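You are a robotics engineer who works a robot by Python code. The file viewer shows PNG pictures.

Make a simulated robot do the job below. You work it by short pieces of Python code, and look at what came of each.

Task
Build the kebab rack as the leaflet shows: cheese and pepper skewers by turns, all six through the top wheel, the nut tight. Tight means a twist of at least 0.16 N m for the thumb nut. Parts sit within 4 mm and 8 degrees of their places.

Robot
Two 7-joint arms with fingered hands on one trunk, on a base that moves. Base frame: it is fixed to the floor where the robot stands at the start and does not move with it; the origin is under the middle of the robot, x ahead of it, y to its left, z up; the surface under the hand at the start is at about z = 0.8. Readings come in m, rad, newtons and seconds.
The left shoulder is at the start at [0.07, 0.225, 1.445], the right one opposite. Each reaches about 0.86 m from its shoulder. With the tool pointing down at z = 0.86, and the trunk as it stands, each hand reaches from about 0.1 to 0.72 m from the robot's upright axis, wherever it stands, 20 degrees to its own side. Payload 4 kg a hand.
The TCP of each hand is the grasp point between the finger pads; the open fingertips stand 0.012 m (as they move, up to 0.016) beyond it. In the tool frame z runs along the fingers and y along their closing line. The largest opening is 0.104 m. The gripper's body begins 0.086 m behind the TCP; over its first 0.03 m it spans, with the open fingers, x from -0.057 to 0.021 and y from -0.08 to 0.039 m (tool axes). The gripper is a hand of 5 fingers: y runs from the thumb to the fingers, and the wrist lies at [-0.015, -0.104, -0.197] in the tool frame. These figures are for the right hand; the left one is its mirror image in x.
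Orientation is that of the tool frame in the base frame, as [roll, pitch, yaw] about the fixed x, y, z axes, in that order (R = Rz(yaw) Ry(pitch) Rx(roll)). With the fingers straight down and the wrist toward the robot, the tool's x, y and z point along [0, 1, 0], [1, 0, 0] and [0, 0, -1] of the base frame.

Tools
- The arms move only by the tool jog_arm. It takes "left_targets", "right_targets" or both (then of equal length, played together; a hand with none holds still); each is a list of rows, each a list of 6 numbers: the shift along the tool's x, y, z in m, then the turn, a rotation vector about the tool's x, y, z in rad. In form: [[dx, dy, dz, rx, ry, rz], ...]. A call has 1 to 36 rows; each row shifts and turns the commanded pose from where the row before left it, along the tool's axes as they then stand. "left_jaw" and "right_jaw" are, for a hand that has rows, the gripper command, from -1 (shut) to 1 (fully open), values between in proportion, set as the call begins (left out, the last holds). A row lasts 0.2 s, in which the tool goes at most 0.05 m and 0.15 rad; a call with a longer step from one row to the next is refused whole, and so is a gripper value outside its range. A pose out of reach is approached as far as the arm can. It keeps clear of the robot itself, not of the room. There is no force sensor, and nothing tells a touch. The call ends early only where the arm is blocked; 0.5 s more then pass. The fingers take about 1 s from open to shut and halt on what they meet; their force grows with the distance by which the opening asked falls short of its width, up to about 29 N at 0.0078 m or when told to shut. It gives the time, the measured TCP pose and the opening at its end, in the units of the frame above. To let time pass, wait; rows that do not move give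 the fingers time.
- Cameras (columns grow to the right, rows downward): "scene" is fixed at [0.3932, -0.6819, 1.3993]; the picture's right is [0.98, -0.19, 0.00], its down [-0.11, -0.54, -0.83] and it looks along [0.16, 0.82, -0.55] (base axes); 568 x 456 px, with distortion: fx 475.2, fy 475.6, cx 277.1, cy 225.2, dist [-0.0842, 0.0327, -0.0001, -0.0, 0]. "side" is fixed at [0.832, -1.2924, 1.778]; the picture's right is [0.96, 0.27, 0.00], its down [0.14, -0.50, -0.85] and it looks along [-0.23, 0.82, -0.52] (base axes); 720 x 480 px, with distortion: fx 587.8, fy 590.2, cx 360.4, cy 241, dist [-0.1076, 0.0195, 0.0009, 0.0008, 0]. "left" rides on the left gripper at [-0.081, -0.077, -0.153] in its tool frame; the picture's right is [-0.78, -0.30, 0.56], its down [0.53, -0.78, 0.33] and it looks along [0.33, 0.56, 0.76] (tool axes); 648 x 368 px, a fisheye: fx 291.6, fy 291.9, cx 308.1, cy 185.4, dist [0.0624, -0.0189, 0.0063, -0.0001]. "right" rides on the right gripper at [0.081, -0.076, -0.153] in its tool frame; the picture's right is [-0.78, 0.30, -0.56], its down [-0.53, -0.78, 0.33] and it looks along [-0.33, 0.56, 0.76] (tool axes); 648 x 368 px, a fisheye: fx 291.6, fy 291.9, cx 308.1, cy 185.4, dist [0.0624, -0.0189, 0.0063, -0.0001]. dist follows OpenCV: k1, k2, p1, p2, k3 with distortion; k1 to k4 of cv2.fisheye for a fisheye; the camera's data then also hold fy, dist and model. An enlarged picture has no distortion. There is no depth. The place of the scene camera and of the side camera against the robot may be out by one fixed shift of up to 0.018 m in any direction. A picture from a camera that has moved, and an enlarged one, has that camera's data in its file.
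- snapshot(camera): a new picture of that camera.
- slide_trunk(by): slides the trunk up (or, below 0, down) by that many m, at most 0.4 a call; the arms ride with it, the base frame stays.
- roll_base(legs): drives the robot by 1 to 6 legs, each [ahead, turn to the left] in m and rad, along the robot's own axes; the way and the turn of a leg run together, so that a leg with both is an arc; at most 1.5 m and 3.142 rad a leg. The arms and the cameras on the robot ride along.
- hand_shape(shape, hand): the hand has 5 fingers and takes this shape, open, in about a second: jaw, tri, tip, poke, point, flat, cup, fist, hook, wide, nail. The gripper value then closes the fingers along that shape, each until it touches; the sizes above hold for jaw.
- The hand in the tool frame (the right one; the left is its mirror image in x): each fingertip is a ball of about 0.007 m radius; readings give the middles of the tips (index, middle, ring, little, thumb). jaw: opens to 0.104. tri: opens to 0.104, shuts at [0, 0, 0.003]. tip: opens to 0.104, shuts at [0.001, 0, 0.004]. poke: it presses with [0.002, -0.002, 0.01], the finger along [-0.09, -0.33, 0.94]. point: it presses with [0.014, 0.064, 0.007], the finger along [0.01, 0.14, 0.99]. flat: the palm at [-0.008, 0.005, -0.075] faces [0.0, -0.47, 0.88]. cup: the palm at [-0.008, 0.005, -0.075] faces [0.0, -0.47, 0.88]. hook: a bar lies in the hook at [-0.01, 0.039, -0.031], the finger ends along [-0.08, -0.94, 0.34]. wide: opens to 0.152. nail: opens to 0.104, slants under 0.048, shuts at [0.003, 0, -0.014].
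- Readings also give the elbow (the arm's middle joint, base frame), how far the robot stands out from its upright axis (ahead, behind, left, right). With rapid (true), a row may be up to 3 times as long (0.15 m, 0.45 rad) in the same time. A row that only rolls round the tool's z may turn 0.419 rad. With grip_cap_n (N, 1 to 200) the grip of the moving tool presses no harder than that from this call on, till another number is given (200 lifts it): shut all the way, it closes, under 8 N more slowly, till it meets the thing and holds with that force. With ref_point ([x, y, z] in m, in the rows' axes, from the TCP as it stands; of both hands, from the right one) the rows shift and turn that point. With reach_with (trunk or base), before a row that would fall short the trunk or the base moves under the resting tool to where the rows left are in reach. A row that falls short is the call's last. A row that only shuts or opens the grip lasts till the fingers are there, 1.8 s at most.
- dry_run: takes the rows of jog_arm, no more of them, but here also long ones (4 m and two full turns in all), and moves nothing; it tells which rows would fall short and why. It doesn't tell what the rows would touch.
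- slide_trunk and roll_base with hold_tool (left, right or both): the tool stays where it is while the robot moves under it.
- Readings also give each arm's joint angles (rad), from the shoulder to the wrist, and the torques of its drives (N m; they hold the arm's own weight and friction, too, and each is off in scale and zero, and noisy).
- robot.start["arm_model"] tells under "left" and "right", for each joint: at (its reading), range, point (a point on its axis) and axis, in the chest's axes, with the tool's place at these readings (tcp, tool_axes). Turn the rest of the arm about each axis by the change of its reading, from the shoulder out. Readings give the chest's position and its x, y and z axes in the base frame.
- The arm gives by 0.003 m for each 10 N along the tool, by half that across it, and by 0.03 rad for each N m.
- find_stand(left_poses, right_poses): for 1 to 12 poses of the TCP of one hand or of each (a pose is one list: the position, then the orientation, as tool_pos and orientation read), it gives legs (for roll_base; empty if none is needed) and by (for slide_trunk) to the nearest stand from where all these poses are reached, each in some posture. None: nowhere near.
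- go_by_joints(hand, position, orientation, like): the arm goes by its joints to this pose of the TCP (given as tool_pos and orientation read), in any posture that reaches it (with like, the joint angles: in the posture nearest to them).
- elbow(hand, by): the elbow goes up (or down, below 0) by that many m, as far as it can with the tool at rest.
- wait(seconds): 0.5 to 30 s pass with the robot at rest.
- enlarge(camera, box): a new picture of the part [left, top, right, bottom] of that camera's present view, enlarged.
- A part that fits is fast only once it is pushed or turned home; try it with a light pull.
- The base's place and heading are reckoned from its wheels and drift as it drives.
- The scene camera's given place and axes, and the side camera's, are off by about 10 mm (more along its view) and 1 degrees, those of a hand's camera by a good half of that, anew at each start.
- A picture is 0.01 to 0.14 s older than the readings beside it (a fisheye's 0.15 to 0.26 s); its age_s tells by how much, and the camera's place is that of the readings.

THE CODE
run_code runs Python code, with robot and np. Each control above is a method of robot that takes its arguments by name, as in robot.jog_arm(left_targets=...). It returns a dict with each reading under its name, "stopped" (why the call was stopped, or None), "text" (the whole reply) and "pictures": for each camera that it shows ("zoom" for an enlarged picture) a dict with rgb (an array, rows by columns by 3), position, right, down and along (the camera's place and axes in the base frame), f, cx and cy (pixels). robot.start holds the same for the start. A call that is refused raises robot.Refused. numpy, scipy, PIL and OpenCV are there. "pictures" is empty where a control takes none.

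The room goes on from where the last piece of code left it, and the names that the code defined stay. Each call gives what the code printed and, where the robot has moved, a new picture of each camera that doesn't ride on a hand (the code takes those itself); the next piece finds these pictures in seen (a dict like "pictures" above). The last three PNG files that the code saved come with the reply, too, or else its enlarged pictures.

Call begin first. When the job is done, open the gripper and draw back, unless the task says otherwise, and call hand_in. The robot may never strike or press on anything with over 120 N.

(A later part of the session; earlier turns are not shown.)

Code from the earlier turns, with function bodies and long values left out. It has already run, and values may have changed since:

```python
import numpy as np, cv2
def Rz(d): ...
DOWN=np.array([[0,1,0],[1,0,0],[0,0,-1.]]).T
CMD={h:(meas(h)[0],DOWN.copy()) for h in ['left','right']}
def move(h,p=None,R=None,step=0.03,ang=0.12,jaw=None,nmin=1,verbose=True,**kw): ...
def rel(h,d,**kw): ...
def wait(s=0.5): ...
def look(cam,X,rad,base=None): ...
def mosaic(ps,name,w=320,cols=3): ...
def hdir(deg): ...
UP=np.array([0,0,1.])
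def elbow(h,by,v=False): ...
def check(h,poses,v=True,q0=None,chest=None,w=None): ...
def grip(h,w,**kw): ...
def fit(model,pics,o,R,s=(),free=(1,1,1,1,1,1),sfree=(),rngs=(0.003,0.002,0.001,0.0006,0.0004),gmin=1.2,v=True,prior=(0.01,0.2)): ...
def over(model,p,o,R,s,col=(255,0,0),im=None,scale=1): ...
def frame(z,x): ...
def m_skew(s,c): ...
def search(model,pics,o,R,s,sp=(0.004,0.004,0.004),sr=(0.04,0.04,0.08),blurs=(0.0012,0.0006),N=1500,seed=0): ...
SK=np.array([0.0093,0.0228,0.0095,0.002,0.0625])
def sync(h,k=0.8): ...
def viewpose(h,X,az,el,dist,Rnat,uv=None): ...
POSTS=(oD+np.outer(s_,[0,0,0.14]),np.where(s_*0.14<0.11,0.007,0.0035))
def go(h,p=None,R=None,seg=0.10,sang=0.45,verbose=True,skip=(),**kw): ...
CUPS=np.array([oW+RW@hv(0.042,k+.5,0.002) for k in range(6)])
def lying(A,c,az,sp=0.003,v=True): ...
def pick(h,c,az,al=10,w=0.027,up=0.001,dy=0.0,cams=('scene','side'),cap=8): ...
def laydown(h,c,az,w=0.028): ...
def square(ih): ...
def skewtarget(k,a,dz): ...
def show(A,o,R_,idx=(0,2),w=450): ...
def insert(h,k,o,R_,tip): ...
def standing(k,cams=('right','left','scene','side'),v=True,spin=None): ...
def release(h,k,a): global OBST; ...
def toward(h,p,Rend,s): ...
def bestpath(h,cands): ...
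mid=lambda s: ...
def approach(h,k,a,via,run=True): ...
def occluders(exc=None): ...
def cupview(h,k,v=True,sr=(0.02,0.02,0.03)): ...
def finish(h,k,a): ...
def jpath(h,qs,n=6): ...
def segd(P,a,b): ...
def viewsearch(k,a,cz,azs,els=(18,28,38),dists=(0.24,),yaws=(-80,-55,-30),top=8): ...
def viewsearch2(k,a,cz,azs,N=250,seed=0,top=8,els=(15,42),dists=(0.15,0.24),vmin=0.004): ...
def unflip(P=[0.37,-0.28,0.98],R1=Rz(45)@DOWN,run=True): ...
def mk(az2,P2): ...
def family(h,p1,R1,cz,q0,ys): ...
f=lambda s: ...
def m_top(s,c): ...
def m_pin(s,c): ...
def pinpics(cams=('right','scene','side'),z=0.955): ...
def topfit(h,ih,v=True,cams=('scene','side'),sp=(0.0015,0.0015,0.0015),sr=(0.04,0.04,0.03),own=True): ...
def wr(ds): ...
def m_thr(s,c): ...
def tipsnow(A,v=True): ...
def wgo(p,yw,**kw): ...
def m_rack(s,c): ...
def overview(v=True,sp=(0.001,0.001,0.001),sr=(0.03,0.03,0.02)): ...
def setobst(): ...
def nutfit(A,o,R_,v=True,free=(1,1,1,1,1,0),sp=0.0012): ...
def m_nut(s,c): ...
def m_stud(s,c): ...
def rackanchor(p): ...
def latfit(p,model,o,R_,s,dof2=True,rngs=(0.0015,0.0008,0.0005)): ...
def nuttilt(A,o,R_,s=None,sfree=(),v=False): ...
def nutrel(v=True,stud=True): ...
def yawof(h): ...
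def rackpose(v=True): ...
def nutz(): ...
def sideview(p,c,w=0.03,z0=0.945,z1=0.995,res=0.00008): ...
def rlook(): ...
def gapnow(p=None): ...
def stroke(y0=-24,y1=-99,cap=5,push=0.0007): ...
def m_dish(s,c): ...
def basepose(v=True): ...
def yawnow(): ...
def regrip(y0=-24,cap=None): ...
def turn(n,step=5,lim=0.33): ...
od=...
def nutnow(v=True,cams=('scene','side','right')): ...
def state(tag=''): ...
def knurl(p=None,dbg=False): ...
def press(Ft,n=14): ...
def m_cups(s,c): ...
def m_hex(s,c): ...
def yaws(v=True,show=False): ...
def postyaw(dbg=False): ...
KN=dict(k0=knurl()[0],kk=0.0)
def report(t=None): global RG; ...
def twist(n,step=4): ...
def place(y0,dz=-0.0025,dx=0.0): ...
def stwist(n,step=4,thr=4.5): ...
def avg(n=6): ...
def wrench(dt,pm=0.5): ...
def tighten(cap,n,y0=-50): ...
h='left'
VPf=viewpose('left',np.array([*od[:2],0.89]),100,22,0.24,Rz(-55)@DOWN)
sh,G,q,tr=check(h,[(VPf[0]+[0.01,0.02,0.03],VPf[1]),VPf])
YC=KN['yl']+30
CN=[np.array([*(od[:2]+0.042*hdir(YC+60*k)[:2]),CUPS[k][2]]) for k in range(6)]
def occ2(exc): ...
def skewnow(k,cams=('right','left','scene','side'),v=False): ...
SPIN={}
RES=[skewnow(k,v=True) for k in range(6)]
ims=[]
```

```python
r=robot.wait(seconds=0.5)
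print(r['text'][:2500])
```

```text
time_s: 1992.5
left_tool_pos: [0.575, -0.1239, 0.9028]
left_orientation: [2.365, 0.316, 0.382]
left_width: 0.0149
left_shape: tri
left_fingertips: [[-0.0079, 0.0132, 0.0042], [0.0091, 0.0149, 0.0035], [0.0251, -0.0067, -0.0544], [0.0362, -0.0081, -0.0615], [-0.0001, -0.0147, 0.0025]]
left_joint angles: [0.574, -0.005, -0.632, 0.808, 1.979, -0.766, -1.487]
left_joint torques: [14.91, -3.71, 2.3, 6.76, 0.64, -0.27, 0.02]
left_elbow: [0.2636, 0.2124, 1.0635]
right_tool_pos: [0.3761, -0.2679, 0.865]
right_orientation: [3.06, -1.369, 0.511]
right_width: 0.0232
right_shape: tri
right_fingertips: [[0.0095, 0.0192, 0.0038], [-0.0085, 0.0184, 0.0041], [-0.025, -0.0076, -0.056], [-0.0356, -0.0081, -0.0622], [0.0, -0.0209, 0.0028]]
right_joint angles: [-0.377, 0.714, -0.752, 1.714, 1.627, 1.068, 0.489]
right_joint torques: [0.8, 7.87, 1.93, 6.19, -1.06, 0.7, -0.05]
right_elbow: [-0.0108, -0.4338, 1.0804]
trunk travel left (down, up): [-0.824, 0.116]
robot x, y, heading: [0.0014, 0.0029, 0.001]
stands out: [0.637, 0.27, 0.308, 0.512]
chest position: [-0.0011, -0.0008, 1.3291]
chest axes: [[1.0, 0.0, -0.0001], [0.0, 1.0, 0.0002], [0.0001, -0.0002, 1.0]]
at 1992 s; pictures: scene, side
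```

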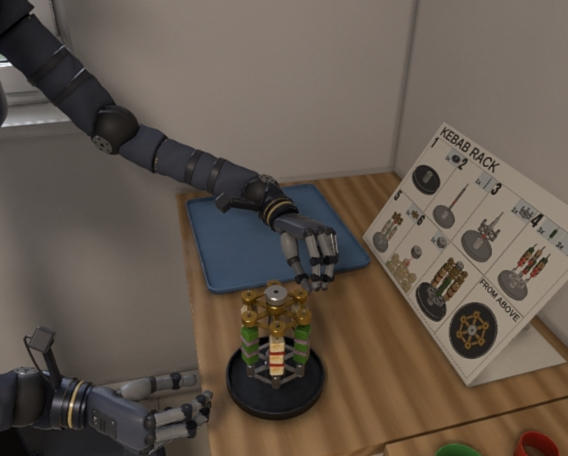

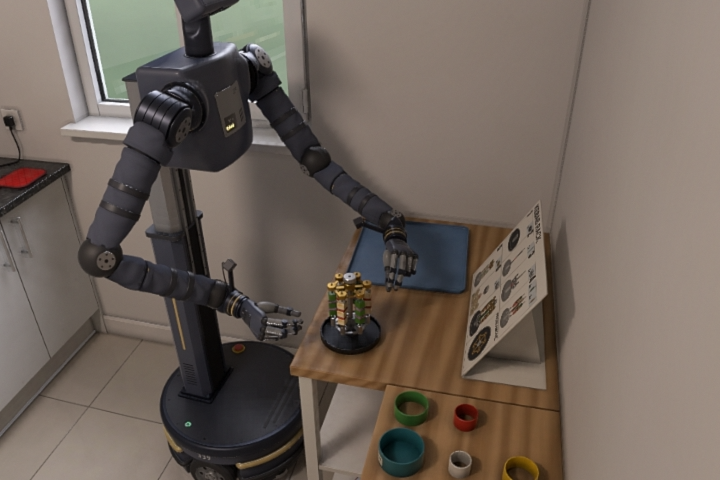

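```python
go('left',[0.62,-0.02,0.93],Rz(-35)@DOWN,seg=0.05,sang=0.3)
go('right',[0.30,-0.32,0.90],seg=0.04)
```

```text
left t=1996.0 p=[ 0.6218 -0.0211  0.9299] err_mm=[ 1.8 -1.1 -0.1] rot_deg=[ 0.25  0.35 -0.86] w=0.0149 q=[ 0.94  0.22 -1.18  1.23  0.73 -0.94  0.32] elbow [0.3374, 0.2802, 1.1461] out [0.677, 0.27, 0.359, 0.512]
right t=1998.7 p=[ 0.2997 -0.3201  0.9003] err_mm=[-0.3 -0.1  0.3] rot_deg=[-0.39 -0.33  0.4 ] w=0.0232 q=[-0.62  0.93 -0.72  1.86  1.59  1.22  0.63] elbow [-0.0391, -0.484, 1.1494] out [0.677, 0.27, 0.359, 0.563]
at 1999 s; pictures: scene, side
```

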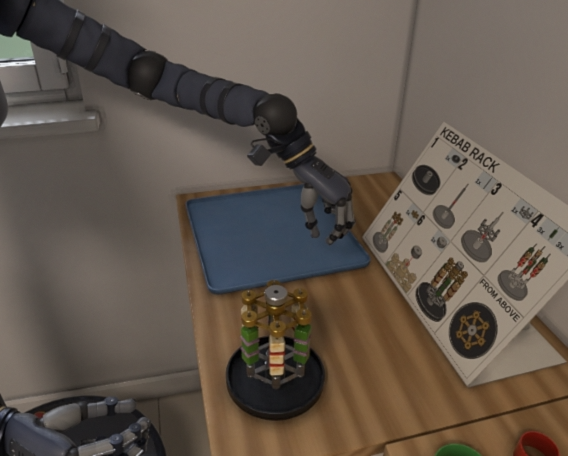

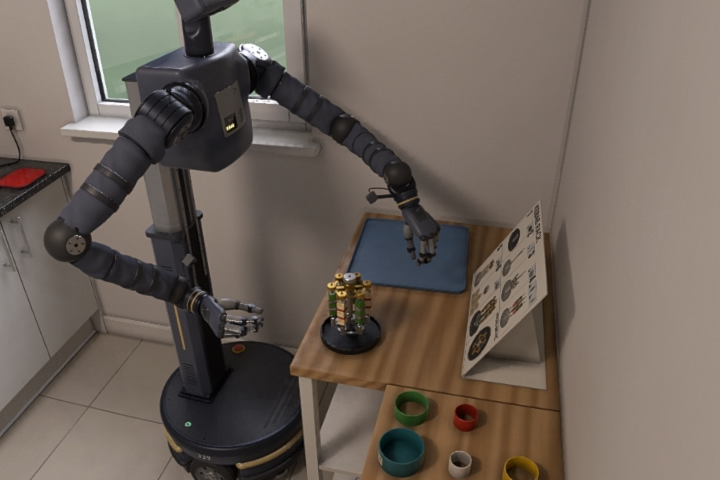

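```python
go('left',[0.58,0.08,0.96],Rz(-10)@DOWN,seg=0.04,sang=0.25)
grip('left',0.104); grip('right',0.104)
r=robot.wait(seconds=3)
print(r['left_width'],r['right_width'],r['left_tool_pos'],r['right_tool_pos'])
from PIL import Image
a=robot.enlarge(camera='scene',box=[200,270,355,425])['pictures']['zoom']['rgb']
b=robot.enlarge(camera='side',box=[300,258,400,358])['pictures']['zoom']['rgb']
c=robot.enlarge(camera='scene',box=[355,115,568,395])['pictures']['zoom']['rgb']
Image.fromarray(a).save('a.png');Image.fromarray(b).save('b.png');Image.fromarray(c).save('c.png')
```

```text
left t=2005.2 p=[0.5824 0.0775 0.9596] err_mm=[ 2.4 -2.5 -0.4] rot_deg=[ 0.09  0.19 -1.1 ] w=0.0149 q=[ 0.47  0.13 -0.48  1.66  0.13 -1.4   0.32] elbow [0.2313, 0.2578, 1.0422] out [0.64, 0.27, 0.324, 0.563]
0.103 0.096 [0.5836, 0.0784, 0.96] [0.2998, -0.3198, 0.9003]
at 2015 s; pictures: scene, side, a.png, b.png, c.png
```

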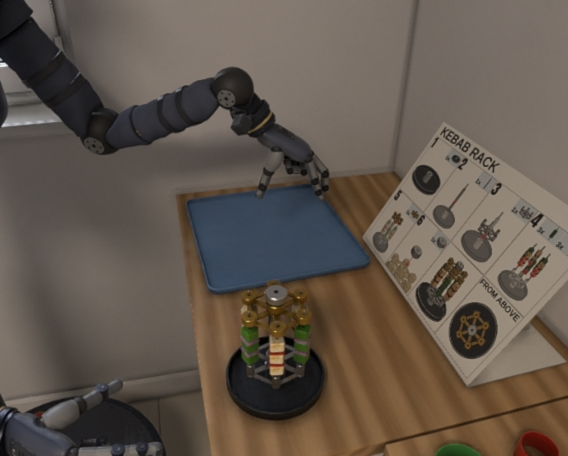

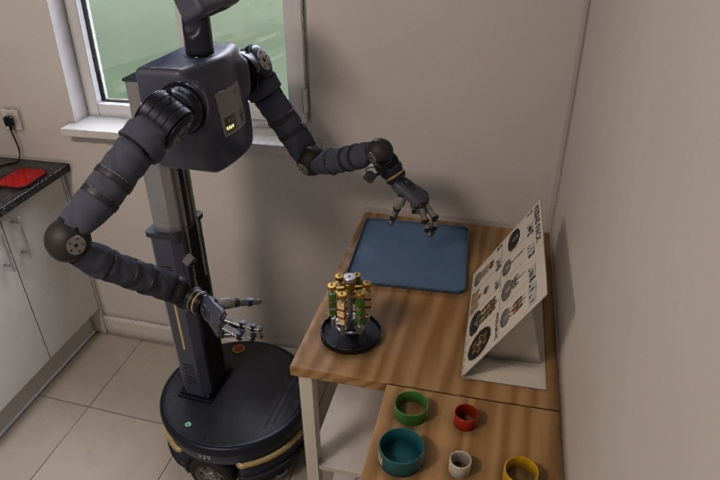

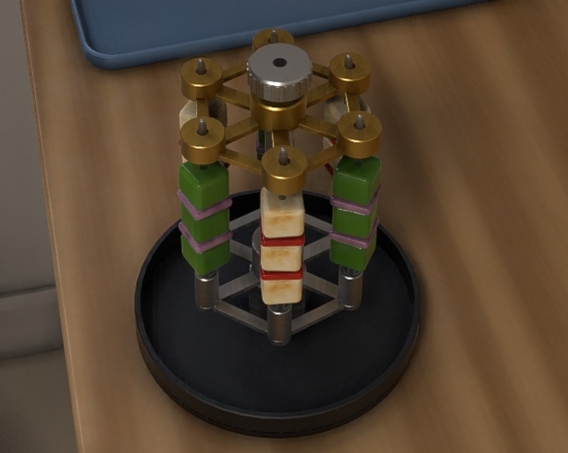

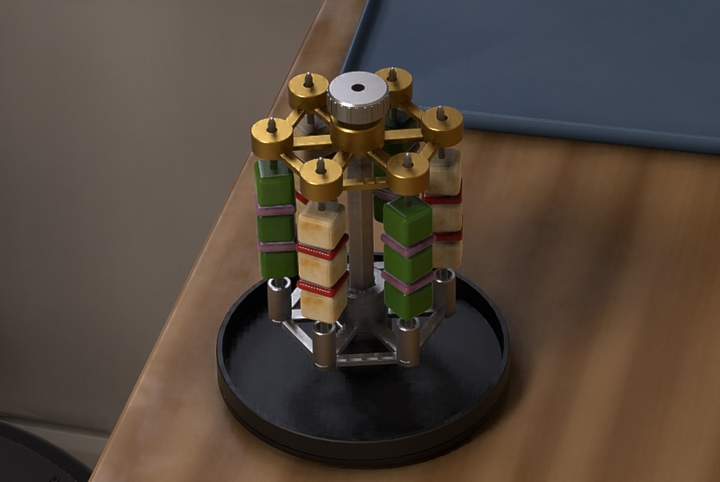

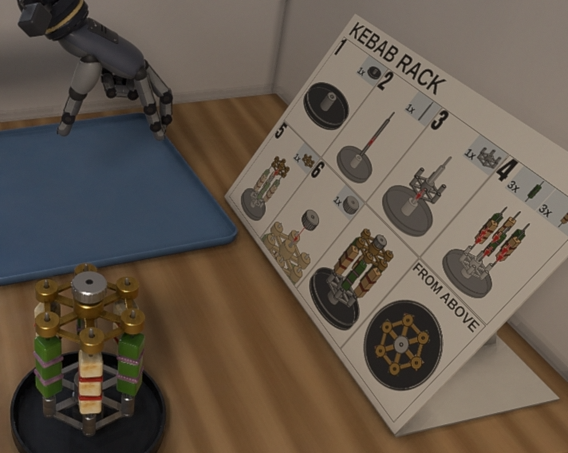

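Request:
hand_in()

```text
Handed in.
```

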